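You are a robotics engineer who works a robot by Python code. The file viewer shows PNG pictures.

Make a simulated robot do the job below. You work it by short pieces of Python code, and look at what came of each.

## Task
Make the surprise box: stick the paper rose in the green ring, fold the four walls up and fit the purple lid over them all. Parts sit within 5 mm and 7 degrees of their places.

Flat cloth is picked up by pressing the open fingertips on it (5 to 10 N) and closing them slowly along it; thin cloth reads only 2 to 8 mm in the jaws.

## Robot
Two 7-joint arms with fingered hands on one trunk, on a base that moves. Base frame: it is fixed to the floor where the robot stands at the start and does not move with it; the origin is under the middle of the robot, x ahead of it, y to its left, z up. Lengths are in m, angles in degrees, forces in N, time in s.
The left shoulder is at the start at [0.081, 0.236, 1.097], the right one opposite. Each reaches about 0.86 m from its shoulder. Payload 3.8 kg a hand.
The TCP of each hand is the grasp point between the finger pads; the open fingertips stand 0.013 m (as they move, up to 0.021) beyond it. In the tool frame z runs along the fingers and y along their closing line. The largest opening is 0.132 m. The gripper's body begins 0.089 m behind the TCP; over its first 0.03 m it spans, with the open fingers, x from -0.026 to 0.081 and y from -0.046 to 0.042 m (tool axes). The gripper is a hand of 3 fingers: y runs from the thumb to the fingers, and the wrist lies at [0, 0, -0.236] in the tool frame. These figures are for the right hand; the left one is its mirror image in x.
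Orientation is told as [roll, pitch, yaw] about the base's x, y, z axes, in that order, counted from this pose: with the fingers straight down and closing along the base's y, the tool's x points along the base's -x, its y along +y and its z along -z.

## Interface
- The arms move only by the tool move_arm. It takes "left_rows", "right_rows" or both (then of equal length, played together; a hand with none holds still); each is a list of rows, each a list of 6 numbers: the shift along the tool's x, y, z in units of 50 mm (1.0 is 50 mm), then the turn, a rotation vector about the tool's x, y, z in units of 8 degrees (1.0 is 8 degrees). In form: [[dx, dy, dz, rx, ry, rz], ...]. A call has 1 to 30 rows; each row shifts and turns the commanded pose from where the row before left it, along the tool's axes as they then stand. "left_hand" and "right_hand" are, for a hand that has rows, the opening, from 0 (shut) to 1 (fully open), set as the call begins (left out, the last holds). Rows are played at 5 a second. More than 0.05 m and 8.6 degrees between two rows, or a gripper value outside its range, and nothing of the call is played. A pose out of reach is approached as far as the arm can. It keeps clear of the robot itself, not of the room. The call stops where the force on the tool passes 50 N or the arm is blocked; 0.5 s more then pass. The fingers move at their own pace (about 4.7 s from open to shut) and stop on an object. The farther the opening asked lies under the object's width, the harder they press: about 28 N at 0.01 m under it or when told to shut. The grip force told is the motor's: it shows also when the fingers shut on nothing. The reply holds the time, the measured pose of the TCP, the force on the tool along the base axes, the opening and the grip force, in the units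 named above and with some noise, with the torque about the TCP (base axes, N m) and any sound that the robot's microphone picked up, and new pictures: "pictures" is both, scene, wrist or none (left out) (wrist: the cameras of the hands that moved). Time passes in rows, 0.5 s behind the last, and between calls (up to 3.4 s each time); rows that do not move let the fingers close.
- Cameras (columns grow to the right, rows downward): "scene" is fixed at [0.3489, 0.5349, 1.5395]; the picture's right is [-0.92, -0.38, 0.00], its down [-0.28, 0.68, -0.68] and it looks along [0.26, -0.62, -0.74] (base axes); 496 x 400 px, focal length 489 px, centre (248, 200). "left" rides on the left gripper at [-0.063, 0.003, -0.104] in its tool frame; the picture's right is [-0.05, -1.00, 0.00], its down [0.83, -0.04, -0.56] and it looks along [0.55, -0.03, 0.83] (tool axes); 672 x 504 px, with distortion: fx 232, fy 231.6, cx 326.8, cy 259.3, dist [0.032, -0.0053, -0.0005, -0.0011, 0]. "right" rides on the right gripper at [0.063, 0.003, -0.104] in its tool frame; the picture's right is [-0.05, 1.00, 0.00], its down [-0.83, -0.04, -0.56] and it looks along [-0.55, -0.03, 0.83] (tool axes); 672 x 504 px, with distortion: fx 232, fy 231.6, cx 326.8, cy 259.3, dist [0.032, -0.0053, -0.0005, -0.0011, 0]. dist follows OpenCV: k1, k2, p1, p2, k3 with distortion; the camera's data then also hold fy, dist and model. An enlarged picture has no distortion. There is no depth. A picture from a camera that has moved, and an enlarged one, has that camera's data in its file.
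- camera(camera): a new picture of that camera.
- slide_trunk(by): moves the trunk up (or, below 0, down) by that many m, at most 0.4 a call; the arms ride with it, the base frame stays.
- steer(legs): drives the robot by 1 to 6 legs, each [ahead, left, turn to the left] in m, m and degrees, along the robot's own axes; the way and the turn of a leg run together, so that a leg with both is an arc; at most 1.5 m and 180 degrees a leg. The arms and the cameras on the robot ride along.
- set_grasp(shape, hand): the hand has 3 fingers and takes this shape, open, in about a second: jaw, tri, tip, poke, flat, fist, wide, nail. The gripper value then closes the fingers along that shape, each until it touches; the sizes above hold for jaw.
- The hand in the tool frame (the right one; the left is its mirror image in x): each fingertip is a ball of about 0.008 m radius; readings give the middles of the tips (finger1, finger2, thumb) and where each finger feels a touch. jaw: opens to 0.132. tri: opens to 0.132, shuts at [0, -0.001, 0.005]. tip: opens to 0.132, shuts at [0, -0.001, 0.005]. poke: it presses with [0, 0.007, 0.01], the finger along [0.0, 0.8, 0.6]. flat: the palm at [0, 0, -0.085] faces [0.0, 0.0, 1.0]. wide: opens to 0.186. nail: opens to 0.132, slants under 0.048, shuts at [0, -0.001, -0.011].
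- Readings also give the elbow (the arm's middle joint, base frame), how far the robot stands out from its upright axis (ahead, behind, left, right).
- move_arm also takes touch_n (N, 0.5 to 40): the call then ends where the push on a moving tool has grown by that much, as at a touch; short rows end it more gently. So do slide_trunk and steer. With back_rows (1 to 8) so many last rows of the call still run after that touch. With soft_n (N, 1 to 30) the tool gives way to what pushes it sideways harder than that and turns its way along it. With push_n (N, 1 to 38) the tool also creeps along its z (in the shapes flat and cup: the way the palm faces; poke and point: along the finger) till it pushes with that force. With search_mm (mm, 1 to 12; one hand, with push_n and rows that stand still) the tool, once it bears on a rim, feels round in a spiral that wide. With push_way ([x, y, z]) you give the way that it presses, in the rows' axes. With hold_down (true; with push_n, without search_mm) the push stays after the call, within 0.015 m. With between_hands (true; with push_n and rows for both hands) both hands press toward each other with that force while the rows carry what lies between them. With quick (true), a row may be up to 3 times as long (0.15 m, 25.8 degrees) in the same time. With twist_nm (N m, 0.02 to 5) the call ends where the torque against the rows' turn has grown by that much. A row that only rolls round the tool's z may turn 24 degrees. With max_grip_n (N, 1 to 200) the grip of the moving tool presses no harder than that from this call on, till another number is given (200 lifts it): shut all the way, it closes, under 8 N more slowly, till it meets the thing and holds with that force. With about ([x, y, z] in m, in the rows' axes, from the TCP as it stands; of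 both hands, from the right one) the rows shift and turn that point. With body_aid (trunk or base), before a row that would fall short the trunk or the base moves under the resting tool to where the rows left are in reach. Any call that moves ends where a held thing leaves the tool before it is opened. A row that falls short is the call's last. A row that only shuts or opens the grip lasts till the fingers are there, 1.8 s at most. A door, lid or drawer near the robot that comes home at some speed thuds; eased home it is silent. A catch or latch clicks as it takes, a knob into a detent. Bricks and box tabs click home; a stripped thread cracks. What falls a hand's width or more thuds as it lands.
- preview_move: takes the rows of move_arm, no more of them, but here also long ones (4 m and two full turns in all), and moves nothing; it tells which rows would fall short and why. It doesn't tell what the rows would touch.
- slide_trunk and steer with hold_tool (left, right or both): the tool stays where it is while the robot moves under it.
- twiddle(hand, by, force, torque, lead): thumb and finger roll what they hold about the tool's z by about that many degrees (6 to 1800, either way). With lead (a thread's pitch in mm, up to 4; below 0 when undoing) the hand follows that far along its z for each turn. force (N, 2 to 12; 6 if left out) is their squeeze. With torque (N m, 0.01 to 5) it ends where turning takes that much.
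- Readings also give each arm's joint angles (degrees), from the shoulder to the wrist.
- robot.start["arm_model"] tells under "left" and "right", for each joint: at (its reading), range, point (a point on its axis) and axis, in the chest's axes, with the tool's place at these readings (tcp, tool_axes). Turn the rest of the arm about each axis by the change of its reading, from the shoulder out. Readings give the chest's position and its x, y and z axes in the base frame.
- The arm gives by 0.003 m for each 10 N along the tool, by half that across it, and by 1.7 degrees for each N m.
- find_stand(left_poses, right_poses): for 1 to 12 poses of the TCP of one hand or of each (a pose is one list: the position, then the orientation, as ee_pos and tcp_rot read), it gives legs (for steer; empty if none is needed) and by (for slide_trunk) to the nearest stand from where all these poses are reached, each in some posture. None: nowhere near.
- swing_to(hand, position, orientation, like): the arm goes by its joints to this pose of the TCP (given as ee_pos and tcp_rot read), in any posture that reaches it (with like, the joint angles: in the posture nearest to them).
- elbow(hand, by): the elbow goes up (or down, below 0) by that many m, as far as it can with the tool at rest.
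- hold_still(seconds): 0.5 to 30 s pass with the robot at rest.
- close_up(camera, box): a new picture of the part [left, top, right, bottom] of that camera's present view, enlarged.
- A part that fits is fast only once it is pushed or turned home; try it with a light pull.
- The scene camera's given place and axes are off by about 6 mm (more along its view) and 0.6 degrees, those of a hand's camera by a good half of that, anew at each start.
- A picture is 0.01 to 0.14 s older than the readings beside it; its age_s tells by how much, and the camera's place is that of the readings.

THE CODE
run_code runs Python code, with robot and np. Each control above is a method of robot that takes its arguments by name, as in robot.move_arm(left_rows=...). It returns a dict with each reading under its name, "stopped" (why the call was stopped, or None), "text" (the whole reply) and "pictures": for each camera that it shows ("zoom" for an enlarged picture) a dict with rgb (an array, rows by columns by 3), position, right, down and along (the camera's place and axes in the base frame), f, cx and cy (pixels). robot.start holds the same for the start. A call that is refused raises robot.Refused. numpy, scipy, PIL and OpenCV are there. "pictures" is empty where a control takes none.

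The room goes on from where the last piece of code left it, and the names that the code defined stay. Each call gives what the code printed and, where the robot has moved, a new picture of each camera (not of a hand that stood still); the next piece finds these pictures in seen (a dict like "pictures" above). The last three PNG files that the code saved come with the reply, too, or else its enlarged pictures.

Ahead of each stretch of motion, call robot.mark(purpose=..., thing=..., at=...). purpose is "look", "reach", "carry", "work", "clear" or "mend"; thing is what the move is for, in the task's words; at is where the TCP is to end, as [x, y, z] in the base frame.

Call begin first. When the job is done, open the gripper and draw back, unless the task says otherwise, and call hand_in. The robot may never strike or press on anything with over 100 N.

Request:
begin()

```text
The code runs in /workdir/runs/start0.
t: 0.0
left_ee_pos: [0.3964, 0.1913, 0.9984]
left_tcp_rot: [0.1, -0.1, 0.0]
left_wrist_force: [1.1, -0.4, 0.8]
left_moment: [-0.01, 0.03, 0.02]
left_width: 0.1321
left_gripper_force: 0.1
left_shape: jaw
left_fingertips: [[-0.0127, 0.074, 0.0049], [0.012, 0.0737, 0.005], [0.0003, -0.0751, 0.0047]]
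left_joint angles: [95.5, 68.6, -36.9, 123.5, -73.6, 112.8, -9.9]
left_elbow: [0.3218, 0.4539, 1.1105]
right_ee_pos: [0.3455, -0.1371, 1.0303]
right_tcp_rot: [0.0, -0.1, 0.0]
right_wrist_force: [-0.4, -0.6, -0.1]
right_moment: [-0.02, 0.02, -0.03]
right_width: 0.1321
right_gripper_force: 0.0
right_shape: jaw
right_fingertips: [[0.0124, 0.0747, 0.0047], [-0.0122, 0.0737, 0.0058], [0.0005, -0.0751, 0.0031]]
right_joint angles: [105.0, 59.4, -37.3, 127.8, 114.6, -114.4, 8.1]
right_elbow: [0.3592, -0.3994, 1.1336]
trunk travel left (down, up): [-0.394, 0.088]
robot x, y, heading: [0.0003, -0.0029, 0.1]
stands out: [0.483, 0.28, 0.527, 0.478]
chest position: [0.0362, -0.0013, 1.0931]
chest axes: [[0.9089, 0.0, -0.417], [0.0, 1.0, 0.0], [0.417, 0.0, 0.9089]]
at 0 s; pictures: scene, right, left
```

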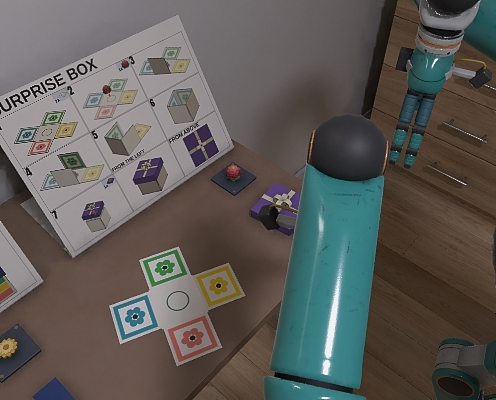

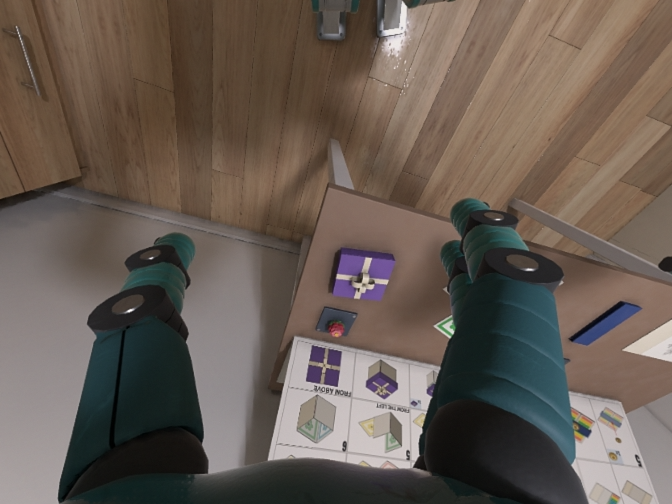

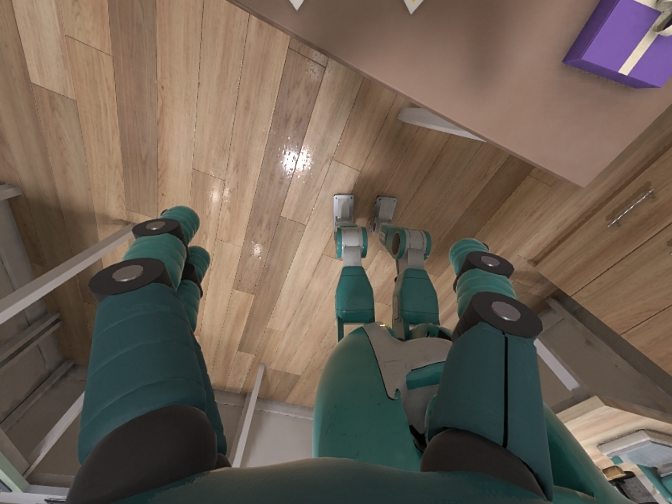

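```python
import json
print(robot.start.keys())
print(robot.start["arm_model"])
for k,v in robot.start["pictures"].items():
    print(k,{a:(b if a!='rgb' else b.shape) for a,b in v.items()})
r=robot.close_up(camera="scene",box=[0,10,248,260])
r=robot.close_up(camera="scene",box=[100,235,260,375])
r=robot.close_up(camera="scene",box=[200,150,320,246])
```

```text
dict_keys(['stopped', 'text', 't', 'left_ee_pos', 'left_tcp_rot', 'left_wrist_force', 'left_moment', 'left_width', 'left_gripper_force', 'left_shape', 'left_fingertips', 'left_joint angles', 'left_elbow', 'right_ee_pos', 'right_tcp_rot', 'right_wrist_force', 'right_moment', 'right_width', 'right_gripper_force', 'right_shape', 'right_fingertips', 'right_joint angles', 'right_elbow', 'trunk travel left (down, up)', 'robot x, y, heading', 'stands out', 'chest position', 'chest axes', 'pictures', 'arm_model'])
{'left': {'at': [95.52, 68.57, -36.92, 123.49, -73.61, 112.81, -9.89], 'range': [[-66.0, 170.0], [-23.0, 147.0], [-147.0, 147.0], [2.0, 144.0], [-164.0, 164.0], [-115.0, 115.0], [-172.0, 172.0]], 'point': [[0.02, 0.1739, 0.0], [0.0403, 0.2363, 0.0214], [0.1004, 0.3068, 0.0492], [0.2522, 0.4533, 0.1348], [0.2722, 0.3749, 0.193], [0.2687, 0.1911, 0.2777], [0.2916, 0.1911, 0.2277]], 'axis': [[0.0, -0.9553, -0.2955], [-0.0961, -0.2942, 0.9509], [-0.6213, -0.7287, -0.2882], [0.6795, -0.3178, -0.6613], [0.0174, 0.9081, -0.4185], [0.8954, 0.1721, 0.4107], [-0.4169, 0.0, 0.909]], 'slides': [False, False, False, False, False, False, False], 'tcp': [0.3672, 0.1911, 0.0629], 'tool_axes': [[-0.909, -0.0003, -0.4169], [-0.0003, 1.0, -0.0002], [0.4169, 0.0, -0.909]]}, 'right': {'at': [104.98, 59.43, -37.35, 127.81, 114.62, -114.36, 8.13], 'range': [[-66.0, 170.0], [-23.0, 147.0], [-147.0, 147.0], [2.0, 144.0], [-164.0, 164.0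], [-115.0, 115.0], [-172.0, 172.0]], 'point': [[0.02, -0.1739, 0.0], [0.0397, -0.2353, 0.0245], [0.1089, -0.292, 0.0614], [0.2759, -0.4038, 0.1683], [0.2684, -0.3191, 0.2204], [0.2098, -0.1366, 0.2853], [0.2328, -0.1366, 0.2353]], 'axis': [[0.0, -0.9553, 0.2955], [0.2584, -0.2855, -0.9229], [0.7152, -0.5856, 0.3814], [-0.673, -0.4299, 0.6019], [-0.2896, 0.9019, 0.3204], [0.8991, 0.1415, 0.4142], [0.4185, -0.0002, -0.9082]], 'slides': [False, False, False, False, False, False, False], 'tcp': [0.3087, -0.1367, 0.0706], 'tool_axes': [[-0.9082, -0.0001, -0.4185], [0.0, 1.0, -0.0003], [0.4185, -0.0002, -0.9082]]}}
scene {'position': array([0.3489, 0.5349, 1.5395]), 'right': array([-0.9236, -0.3834,  0.    ]), 'down': array([-0.2827,  0.6809, -0.6756]), 'along': array([ 0.2591, -0.624 , -0.7373]), 'f': 488.7, 'cx': 248.0, 'cy': 200.0, 'age_s': 0.059, 'rgb': (400, 496, 3)}
right {'position': array([ 0.282 , -0.1319,  1.1322]), 'right': array([ 4.980e-02,  9.988e-01, -5.000e-04]), 'down': array([ 0.8303, -0.0411,  0.5558]), 'along': array([ 0.5551, -0.028 , -0.8313]), 'f': 232.0, 'cx': 326.8, 'cy': 259.3, 'fy': 231.6, 'dist': array([ 0.032 , -0.0053, -0.0005, -0.0011,  0.    ]), 'model': 'radial', 'age_s': 0.034, 'rgb': (504, 672, 3)}
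left {'position': array([0.4569, 0.1938, 1.1004]), 'right': array([ 0.0524, -0.9986, -0.0014]), 'down': array([-0.8301, -0.0444,  0.5559]), 'along': array([-0.5551, -0.028 , -0.8313]), 'f': 232.0, 'cx': 326.8, 'cy': 259.3, 'fy': 231.6, 'dist': array([ 0.032 , -0.0053, -0.0005, -0.0011,  0.    ]), 'model': 'radial', 'age_s': 0.046, 'rgb': (504, 672, 3)}
at 0 s; pictures: 002_zoom.png, 003_zoom.png, 004_zoom.png
```

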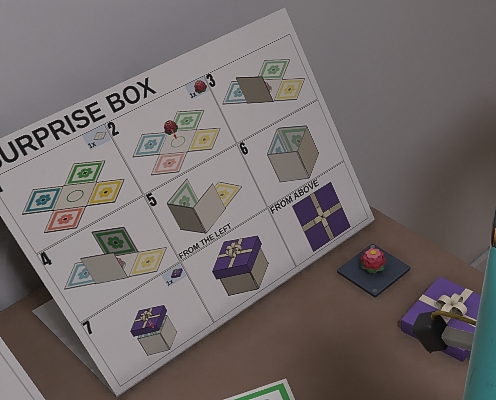

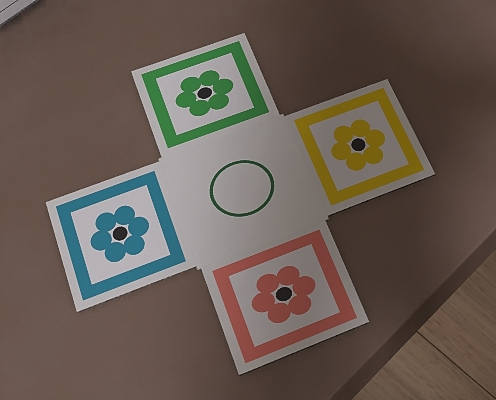

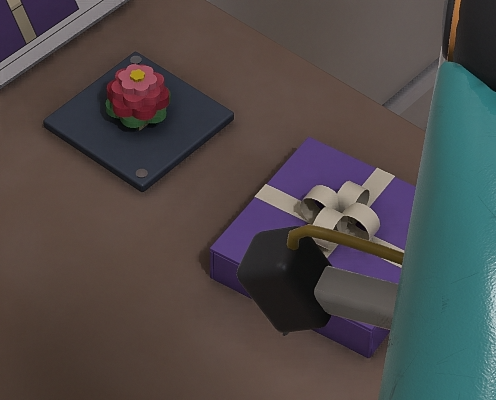

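```python
from PIL import Image
import cv2
def zoom(cam,box,name=None,scale=2):
    r=robot.close_up(camera=cam,box=box)
    p=r["pictures"]["zoom"]
    if name:
        im=Image.fromarray(p["rgb"]); im=im.resize((im.width*scale,im.height*scale),Image.LANCZOS); im.save(name)
    return p
z1=zoom("scene",[10,70,130,170],"a1.png")
z2=zoom("scene",[110,35,220,135],"a2.png")
z3=zoom("scene",[20,130,160,245],"a3.png")
```

```text
at 0 s; pictures: a1.png, a2.png, a3.png
```

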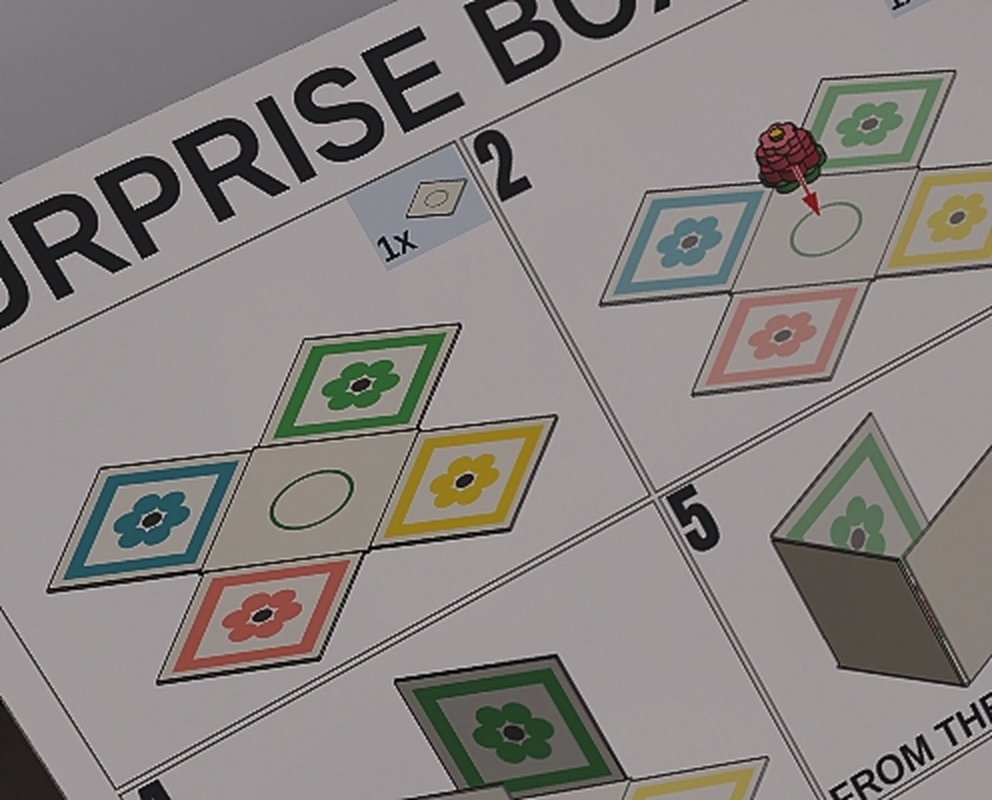

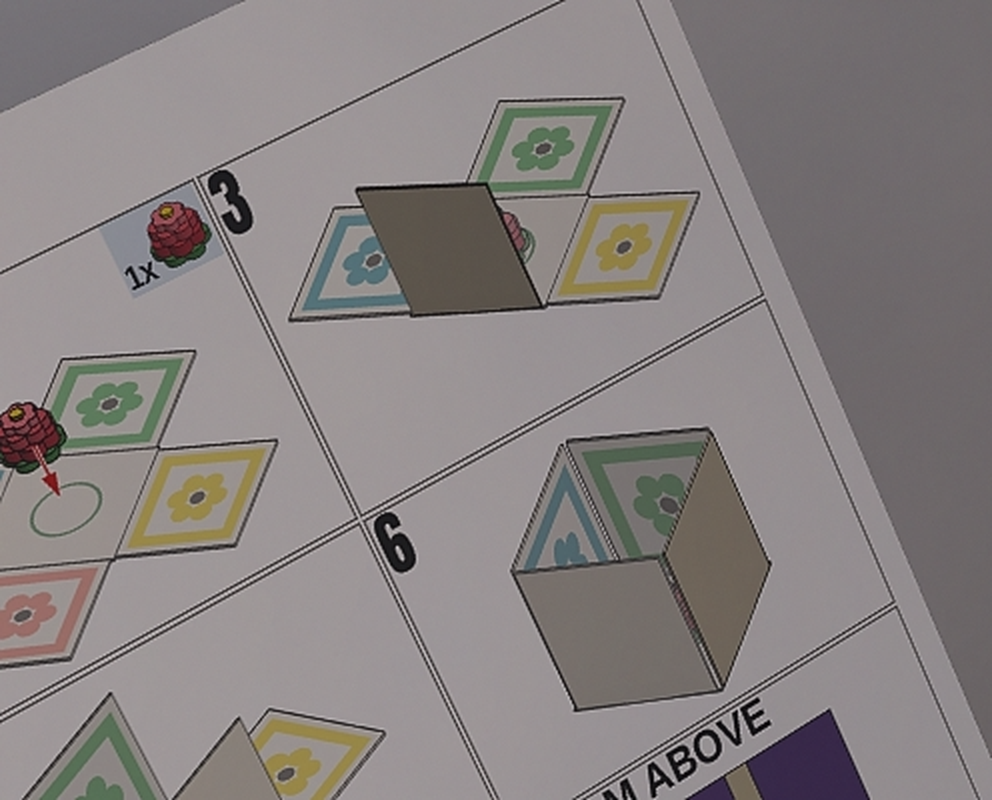

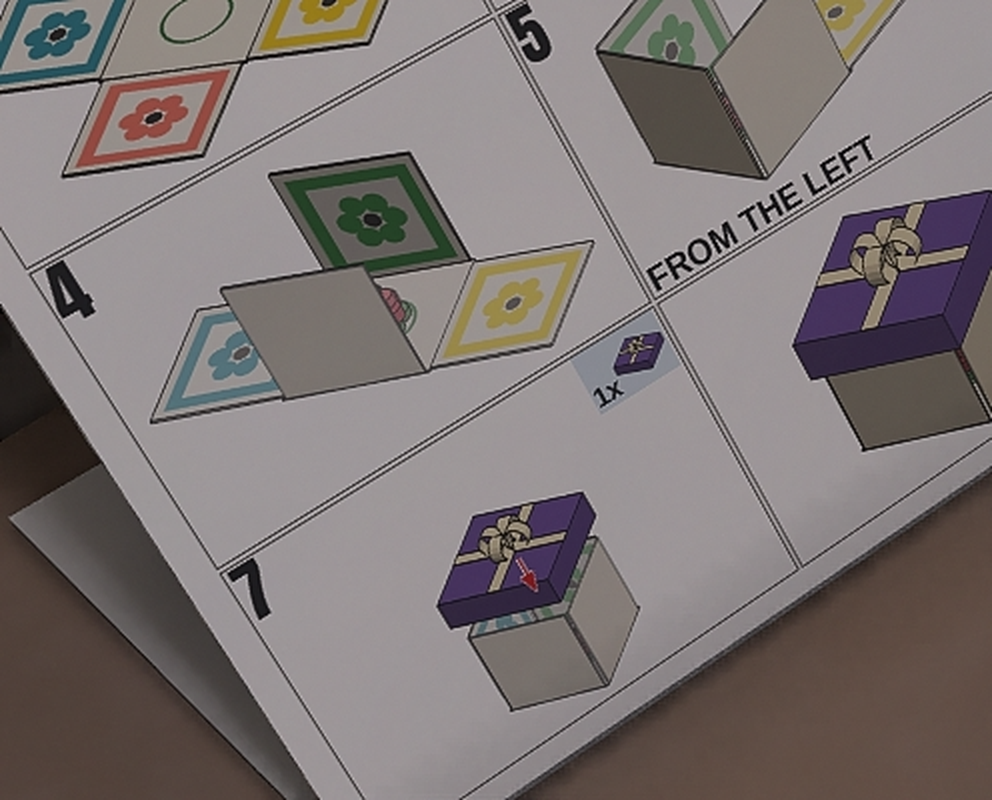

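```python
zr1=zoom("right",[300,230,420,350],"a1.png",1)
zl1=zoom("left",[530,0,672,110],"a2.png",1)
zs=zoom("scene",[0,215,150,400],"a3.png",2)
for z in (zr1,zl1,zs): print({a:(b if a!='rgb' else b.shape) for a,b in z.items()})
```

```text
{'position': array([ 0.282 , -0.1319,  1.1322]), 'right': array([ 4.980e-02,  9.988e-01, -5.000e-04]), 'down': array([ 0.8303, -0.0411,  0.5558]), 'along': array([ 0.5551, -0.028 , -0.8313]), 'f': 979.2, 'cx': 196.5, 'cy': 123.7, 'age_s': 0.034, 'rgb': (506, 672, 3)}
{'position': array([0.4569, 0.1938, 1.1004]), 'right': array([ 0.0524, -0.9986, -0.0014]), 'down': array([-0.8301, -0.0444,  0.5559]), 'along': array([-0.5551, -0.028 , -0.8313]), 'f': 1102.4, 'cx': -916.1, 'cy': 1184.7, 'age_s': 0.046, 'rgb': (506, 672, 3)}
{'position': array([0.3489, 0.5349, 1.5395]), 'right': array([-0.9236, -0.3834,  0.    ]), 'down': array([-0.2827,  0.6809, -0.6756]), 'along': array([ 0.2591, -0.624 , -0.7373]), 'f': 1056.7, 'cx': 536.2, 'cy': -32.4, 'age_s': 0.059, 'rgb': (400, 496, 3)}
at 0 s; pictures: a1.png, a2.png, a3.png
```

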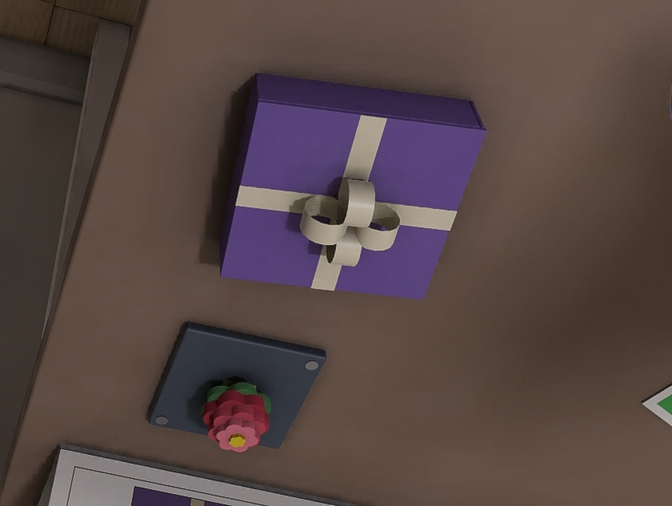

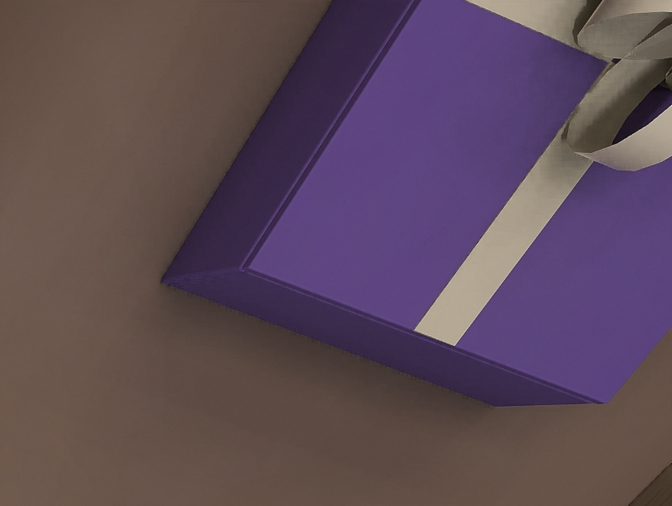

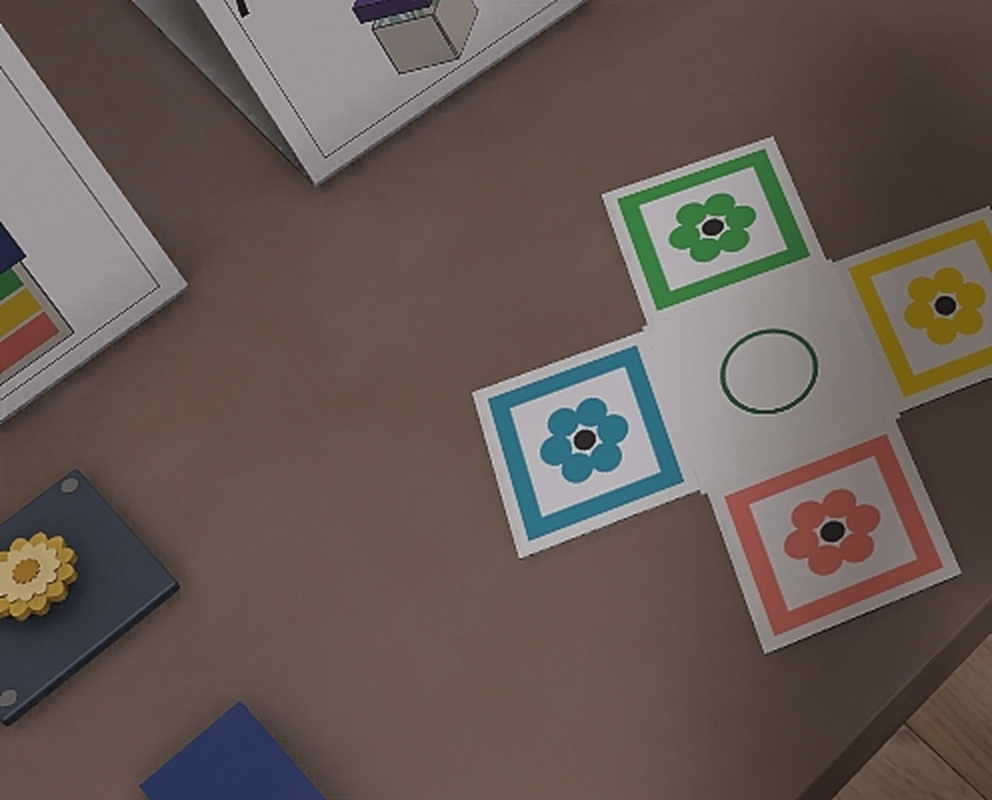

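```python
from scipy.spatial.transform import Rotation as Rot
np.set_printoptions(precision=4,suppress=True)
def ray(p,u,v):
    fy=p.get('fy',p['f'])
    if 'dist' in p and p['dist'] is not None:
        K=np.array([[p['f'],0,p['cx']],[0,fy,p['cy']],[0,0,1]])
        xy=cv2.undistortPointsIter(np.array([[[u,v]]],float),K,np.array(p['dist']),None,None,(3,100,1e-9))[0,0]
    else: xy=np.array([(u-p['cx'])/p['f'],(v-p['cy'])/fy])
    d=xy[0]*np.array(p['right'])+xy[1]*np.array(p['down'])+np.array(p['along'])
    return np.array(p['position'],float),d/np.linalg.norm(d)
def onz(p,u,v,z):
    o,d=ray(p,u,v); return o+d*(z-o[2])/d[2]
def tri(*obs):
    A=np.zeros((3,3));b=np.zeros(3);R=[]
    for p,u,v in obs:
        o,d=ray(p,u,v);M=np.eye(3)-np.outer(d,d);A+=M;b+=M@o;R.append((o,M))
    x=np.linalg.solve(A,b)
    return x,[round(float(np.linalg.norm(M@(x-o))),4) for o,M in R]
def proj(p,X):
    X=np.atleast_2d(np.array(X,float))-np.array(p['position'])
    c=np.stack([X@np.array(p['right']),X@np.array(p['down']),X@np.array(p['along'])],1)
    fy=p.get('fy',p['f'])
    K=np.array([[p['f'],0,p['cx']],[0,fy,p['cy']],[0,0,1]])
    d=np.array(p['dist']) if 'dist' in p and p['dist'] is not None else np.zeros(5)
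    return cv2.projectPoints(c,np.zeros(3),np.zeros(3),K,d)[0][:,0]
zs1=zoom("scene",[200,150,320,246],"a1.png",2)
zs2=zoom("scene",[100,240,260,370],"a2.png",2)
im=Image.fromarray(zr1['rgb']).resize((1344,1012),Image.LANCZOS); im.save("a3.png")
```

```text
at 0 s; pictures: a1.png, a2.png, a3.png
```

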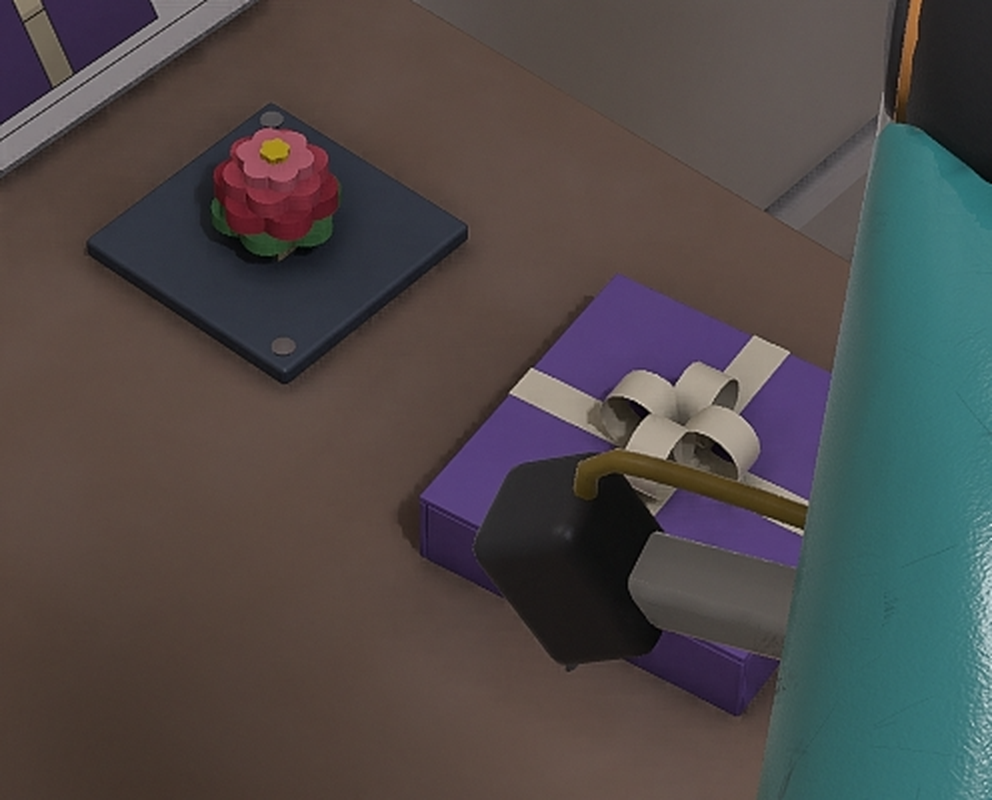

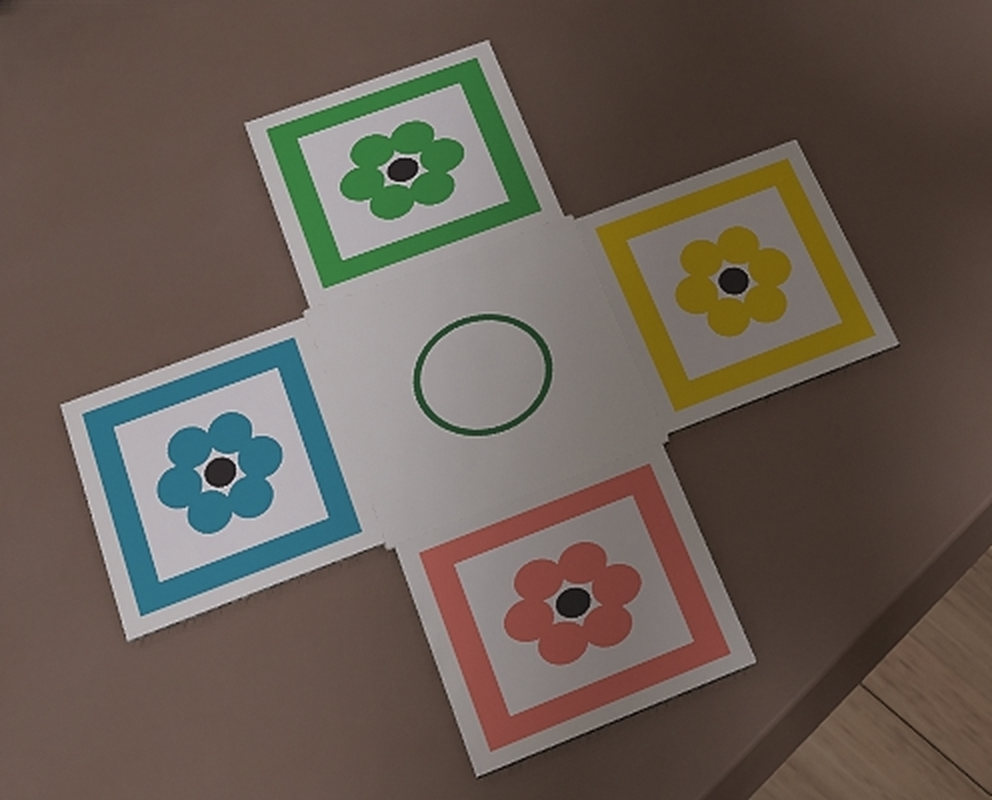

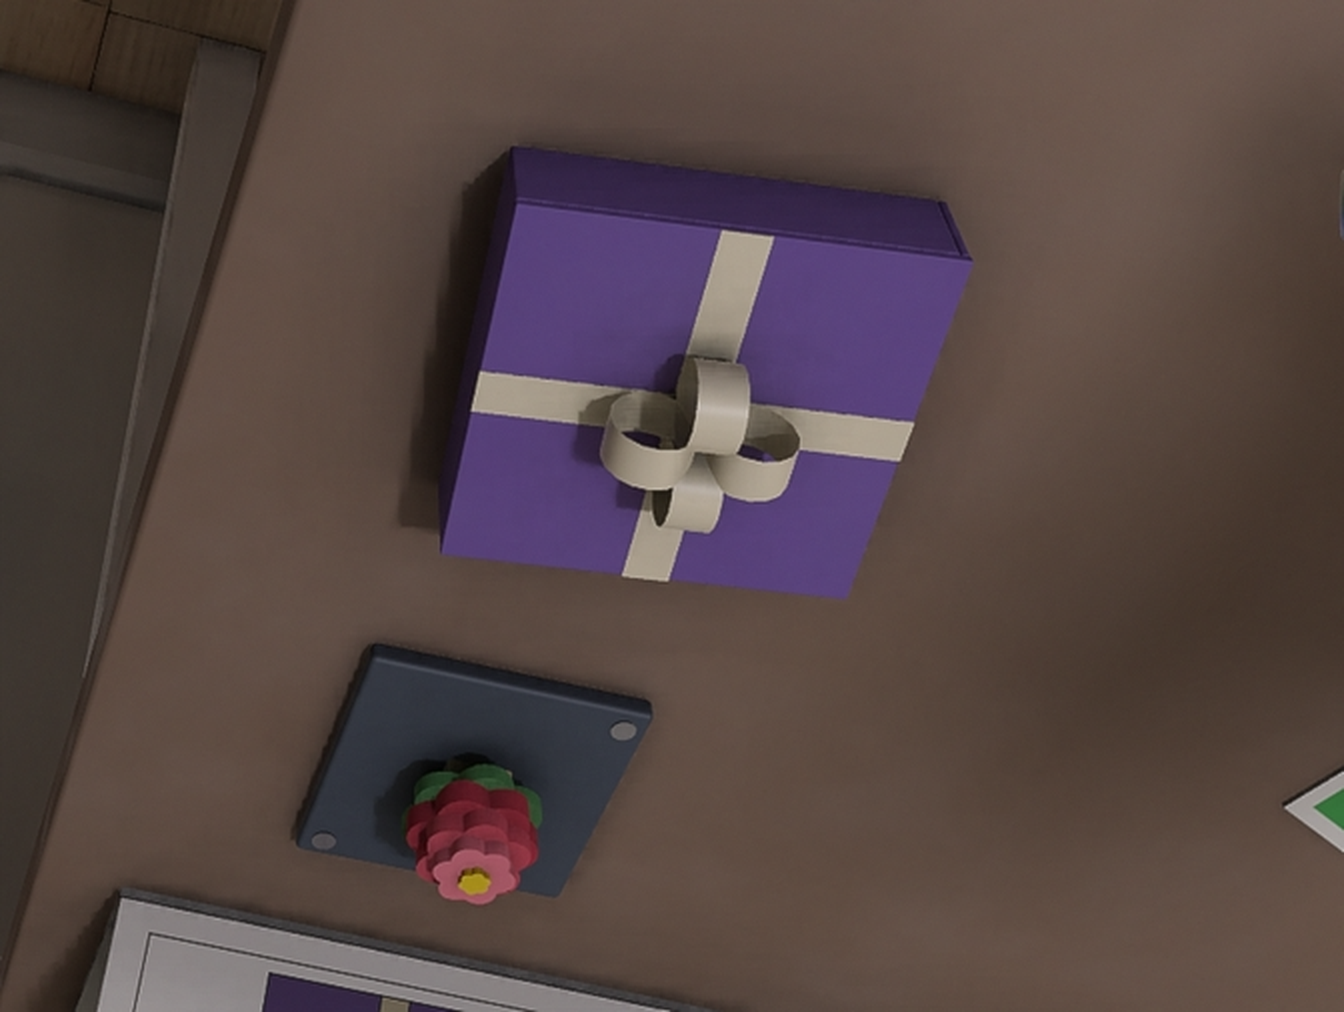

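```python
h=lambda p,u,v:(p,u/2,v/2)
print('rose top',tri(h(zs1,275,150),h(zr1,474,883)))
print('screw near',tri(h(zs1,283,346),h(zr1,623,731)))
print('screw far',tri(h(zs1,272,119),h(zr1,324,841)))
print('lid far right',tri(h(zs1,619,274),h(zr1,443,553)))
print('lid far left',tri(h(zs1,420,497),h(zr1,848,599)))
print('lid near left',tri(h(zs1,750,656),h(zr1,972,261),(zl1,243,268)))
print('lid near left bottom',tri(h(zs1,738,716),h(zr1,945,201),(zl1,162,283)))
print('lid near right',tri(h(zr1,517,203),(zl1,607,404)))
print('lid near right bot',tri(h(zr1,512,147),(zl1,497,407)))
print('green corner',tri(h(zs2,489,40),h(zr1,1284,805)))
```

```text
rose top (array([ 0.6588, -0.1321,  0.836 ]), [0.0005, 0.0005])
screw near (array([ 0.641 , -0.0951,  0.8076]), [0.0006, 0.0006])
screw far (array([ 0.6767, -0.1692,  0.8079]), [0.0006, 0.0006])
lid far right (array([ 0.5674, -0.1359,  0.8234]), [0.0007, 0.0007])
lid far left (array([ 0.5851, -0.049 ,  0.8232]), [0.0007, 0.0007])
lid near left (array([ 0.4977, -0.032 ,  0.8224]), [0.0019, 0.0002, 0.0018])
lid near left bottom (array([ 0.4981, -0.0322,  0.801 ]), [0.0013, 0.0006, 0.0008])
lid near right (array([ 0.4806, -0.1187,  0.8217]), [0.0002, 0.0002])
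lid near right bot (array([ 0.4808, -0.1185,  0.8007]), [0.0, 0.0])
green corner (array([0.6818, 0.0712, 0.8024]), [0.0007, 0.0007])
at 0 s; pictures: none, as the robot has not moved
```

```python
ZT=0.801
pts={'g1':(244,123),'g2':(489,40),'y1':(797,140),'y2':(900,344),'r1':(756,661),'r2':(477,776),'b1':(128,641),'b2':(61,405),
'c_gb':(304,310),'c_gy':(572,214),'c_yr':(669,441),'c_rb':(387,549),'ring':(483,374),'gc':(403,169),'yc':(733,281),'rc':(573,602),'bc':(220,472),'ringL':(414,378),'ringR':(552,370)}
P={k:onz(zs2,u/2,v/2,0.8025) for k,(u,v) in pts.items()}
for k in P: print(k,P[k])
for a,b in [('g1','g2'),('y1','y2'),('r1','r2'),('b1','b2'),('c_gb','c_gy'),('c_gy','c_yr'),('c_yr','c_rb'),('c_rb','c_gb'),('gc','rc'),('yc','bc'),('g1','r2'),('g2','r1'),('y1','b2'),('y2','b1'),('ringL','ringR')]:
    d=P[b]-P[a]; print(a,b,round(np.linalg.norm(d),4),round(np.degrees(np.arctan2(d[1],d[0])),1))
def topview(p,z,x0,x1,y0,y1,res=0.001,grid=0.05):
    xs=np.arange(x1,x0,-res); ys=np.arange(y1,y0,-res)
    X,Y=np.meshgrid(xs,ys,indexing='ij')
    W=np.stack([X.ravel(),Y.ravel(),np.full(X.size,z)],1)-np.array(p['position'])
    c=np.stack([W@np.array(p['right']),W@np.array(p['down']),W@np.array(p['along'])],1)
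    x=c[:,0]/c[:,2];y=c[:,1]/c[:,2]
    if 'dist' in p:
        k1,k2,p1,p2,k3=p['dist'];r2=x*x+y*y;f=1+k1*r2+k2*r2*r2
        x,y=x*f+2*p1*x*y+p2*(r2+2*x*x),y*f+p1*(r2+2*y*y)+2*p2*x*y
        x[r2>5]=99
    u=p['f']*x+p['cx']-.5;v=p.get('fy',p['f'])*y+p['cy']-.5
    u[c[:,2]<0]=-9
    im=cv2.remap(p['rgb'],u.reshape(X.shape).astype('f4'),v.reshape(X.shape).astype('f4'),cv2.INTER_CUBIC).copy()
    if grid:
        for g in np.arange(np.ceil(x0/grid)*grid,x1,grid):
            r=int(round((x1-g)/res)); cv2.line(im,(0,r),(im.shape[1],r),(255,255,0),1); cv2.putText(im,'%.2f'%g,(2,r-2),0,0.4,(255,255,255),1)
        for g in np.arange(np.ceil(y0/grid)*grid,y1,grid):
            c_=int(round((y1-g)/res)); cv2.line(im,(c_,0),(c_,im.shape[0]),(255,255,0),1); cv2.putText(im,'%.2f'%g,(c_+2,12),0,0.4,(255,255,255),1)
    return im
S0=robot.start['pictures']
Image.fromarray(topview(S0['scene'],ZT,0.35,1.05,-0.3,0.7)).save('a1.png')
Image.fromarray(topview(S0['right'],ZT,0.35,1.05,-0.3,0.7)).save('a2.png')
zl2=zoom("left",[270,0,440,60],"a3.png",2)
```

```text
g1 [0.7355 0.1261 0.8025]
g2 [0.6825 0.0706 0.8025]
y1 [0.5804 0.0684 0.8025]
y2 [0.5252 0.121  0.8025]
r1 [0.5231 0.2229 0.8025]
r2 [0.5755 0.2782 0.8025]
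b1 [0.6772 0.2808 0.8025]
b2 [0.7326 0.2281 0.8025]
c_gb [0.6859 0.1757 0.8025]
c_gy [0.6303 0.1175 0.8025]
c_yr [0.572  0.1736 0.8025]
c_rb [0.6276 0.2318 0.8025]
ring [0.6291 0.1746 0.8025]
gc [0.6835 0.1225 0.8025]
yc [0.5773 0.1202 0.8025]
rc [0.5747 0.2263 0.8025]
bc [0.6809 0.2291 0.8025]
ringL [0.6463 0.1831 0.8025]
ringR [0.6119 0.166  0.8025]
g1 g2 0.0767 -133.7
y1 y2 0.0763 136.4
r1 r2 0.0762 46.5
b1 b2 0.0764 -43.6
c_gb c_gy 0.0805 -133.7
c_gy c_yr 0.081 136.1
c_yr c_rb 0.0805 46.3
c_rb c_gb 0.0809 -43.9
gc rc 0.1505 136.3
yc bc 0.1503 46.4
g1 r2 0.2207 136.5
g2 r1 0.2204 136.3
y1 b2 0.2206 46.4
y2 b1 0.2206 46.4
ringL ringR 0.0384 -153.6
at 0 s; pictures: a1.png, a2.png, a3.png
```

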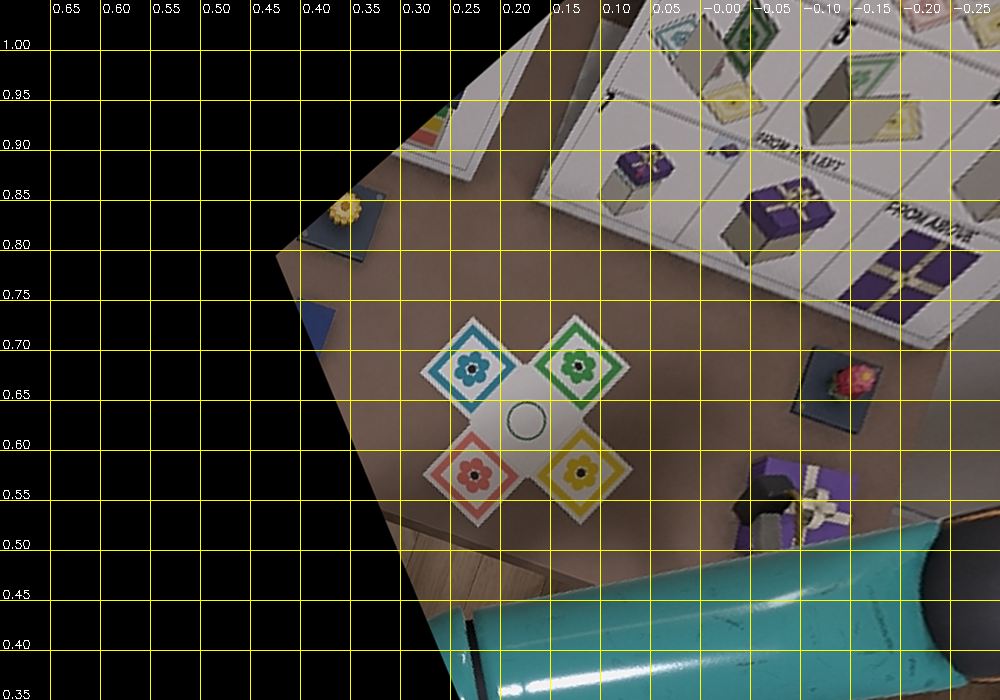

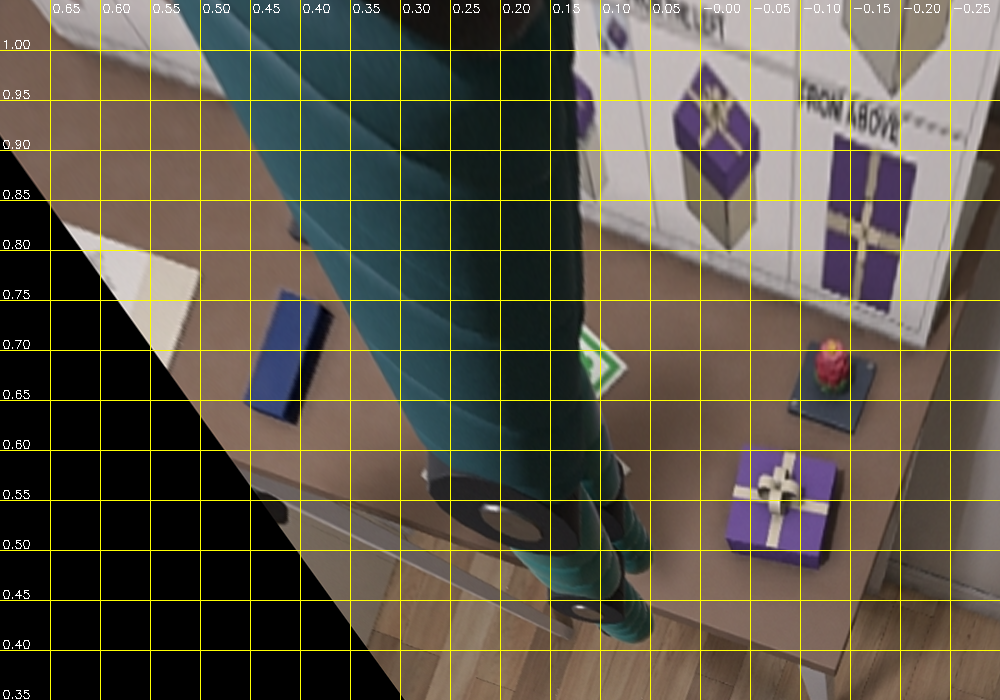

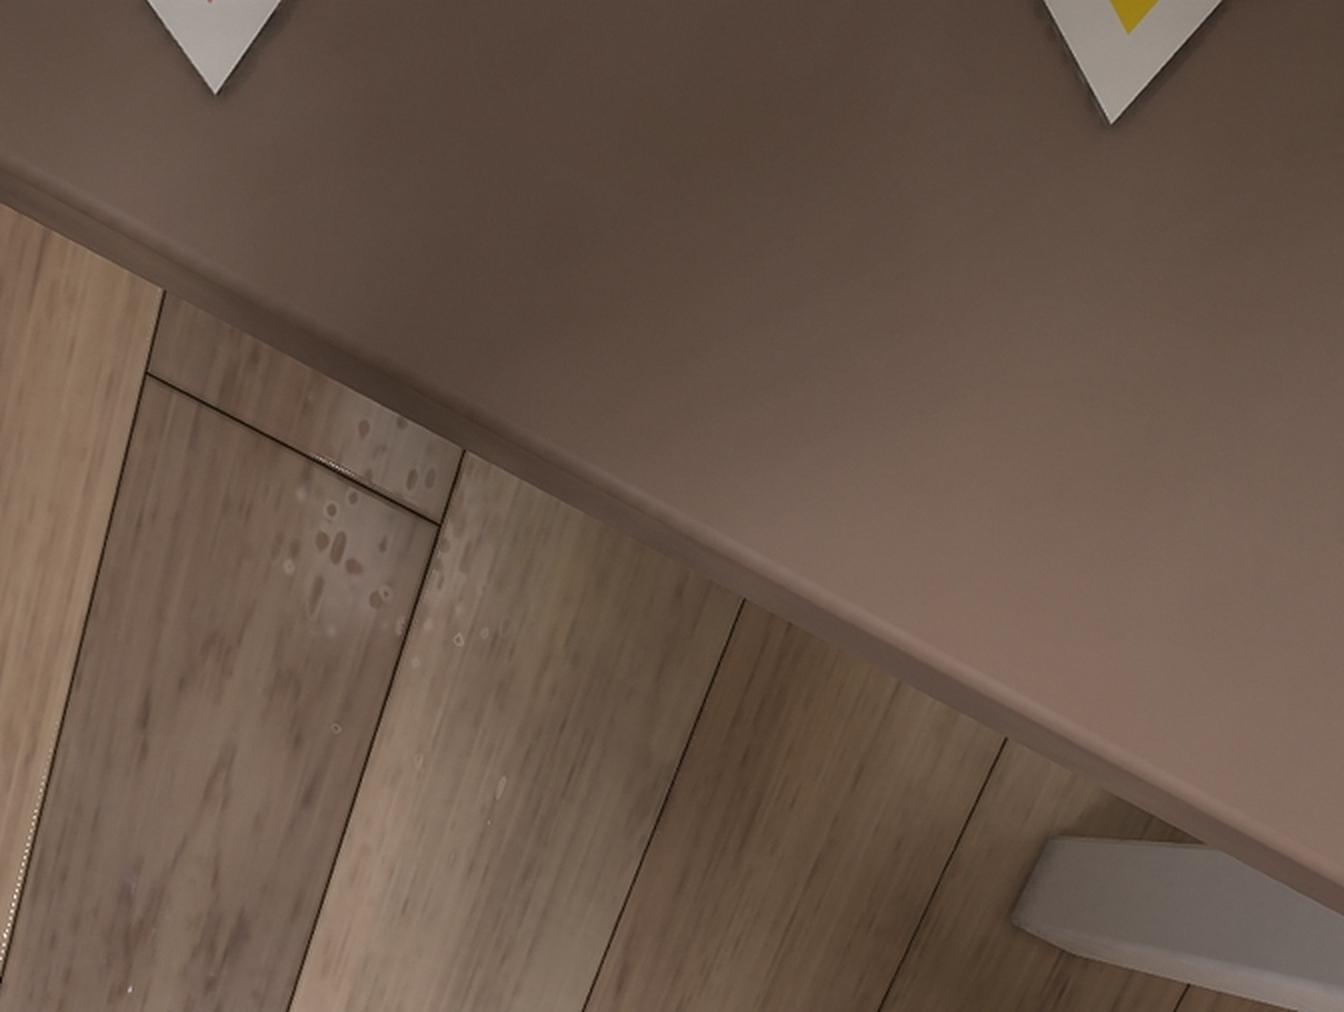

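```python
print(tri(h(zl2,215,94),h(zs2,756,661)),tri(h(zl2,1110,125),h(zs2,900,344)))
za=zoom("scene",[165,325,230,375],"a1.png",2)
zb=zoom("scene",[100,295,165,350],"a2.png",2)
zc=zoom("right",[420,300,480,345],"a3.png",2)
```

```text
(array([0.5216, 0.2237, 0.8043]), [0.0011, 0.0011]) (array([0.5232, 0.1239, 0.8077]), [0.0007, 0.0007])
at 0 s; pictures: a1.png, a2.png, a3.png
```

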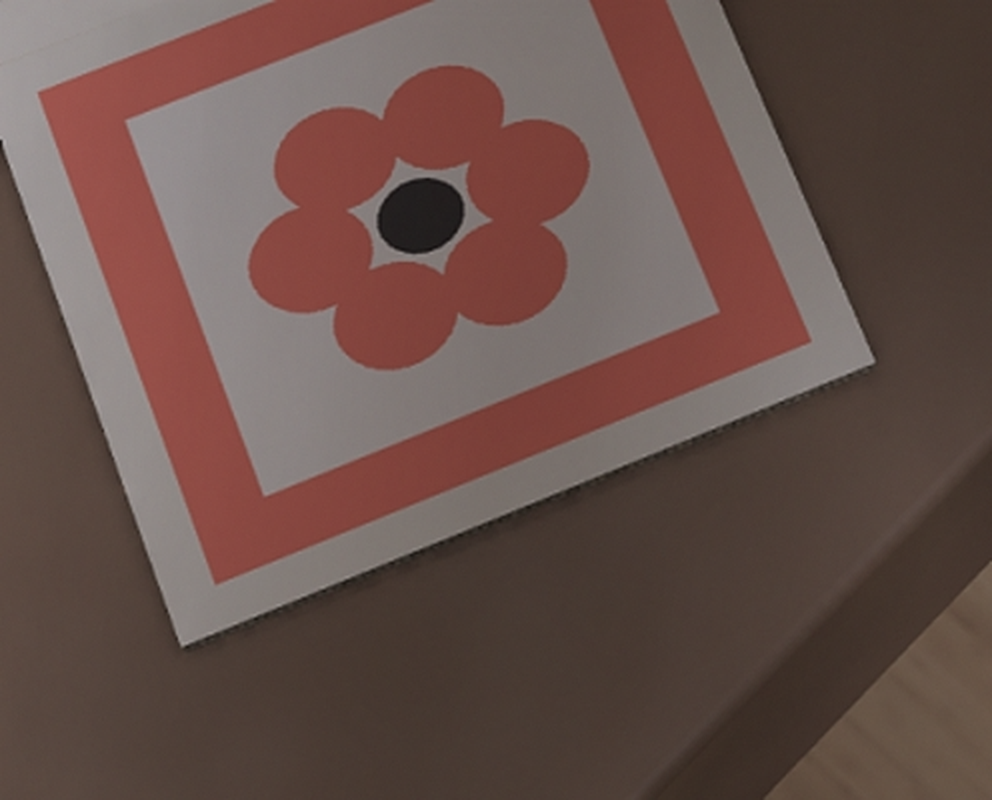

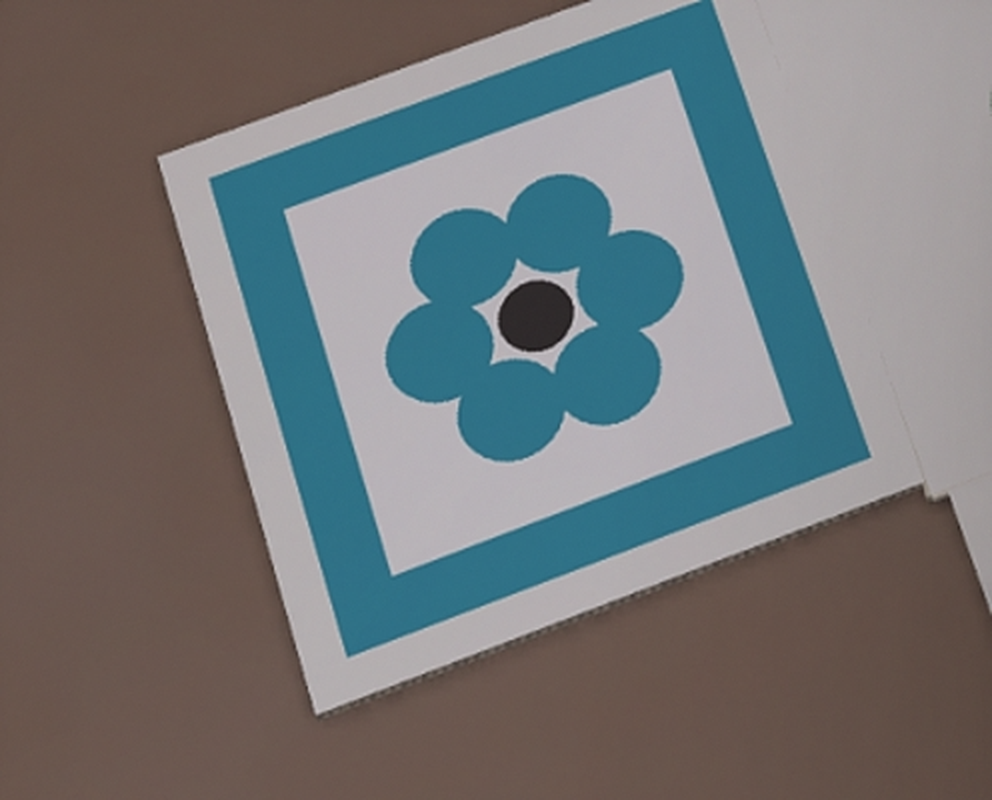

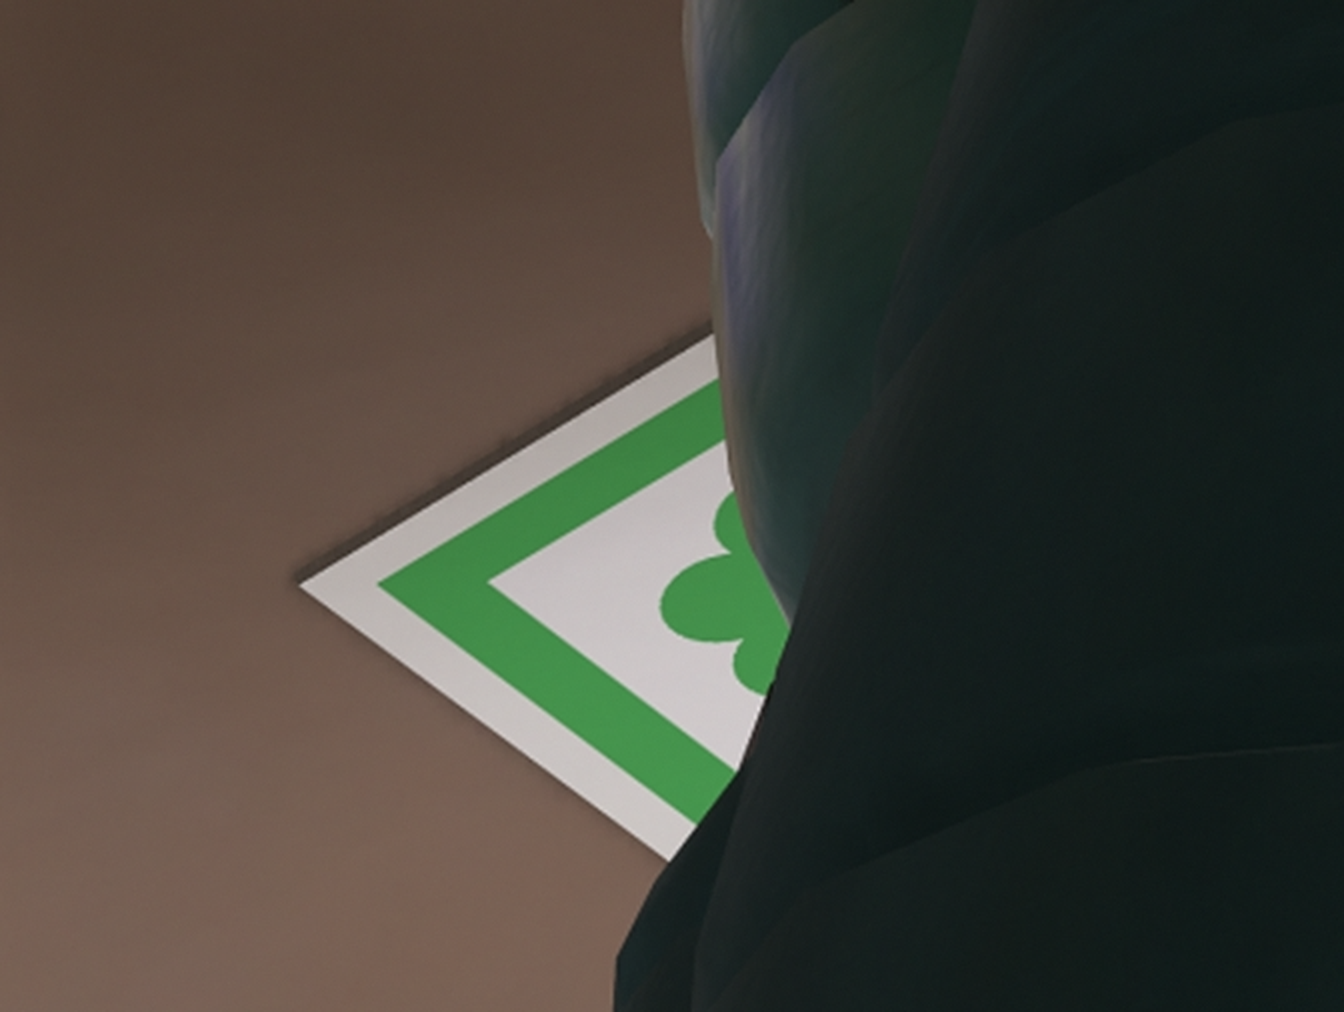

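```python
za=zoom("scene",[370,70,470,180],"a1.png",2)
zb=zoom("scene",[212,158,256,194],"a2.png",2)
zc=zoom("right",[312,305,362,345],"a3.png",1)
```

```text
at 0 s; pictures: a1.png, a2.png, a3.png
```

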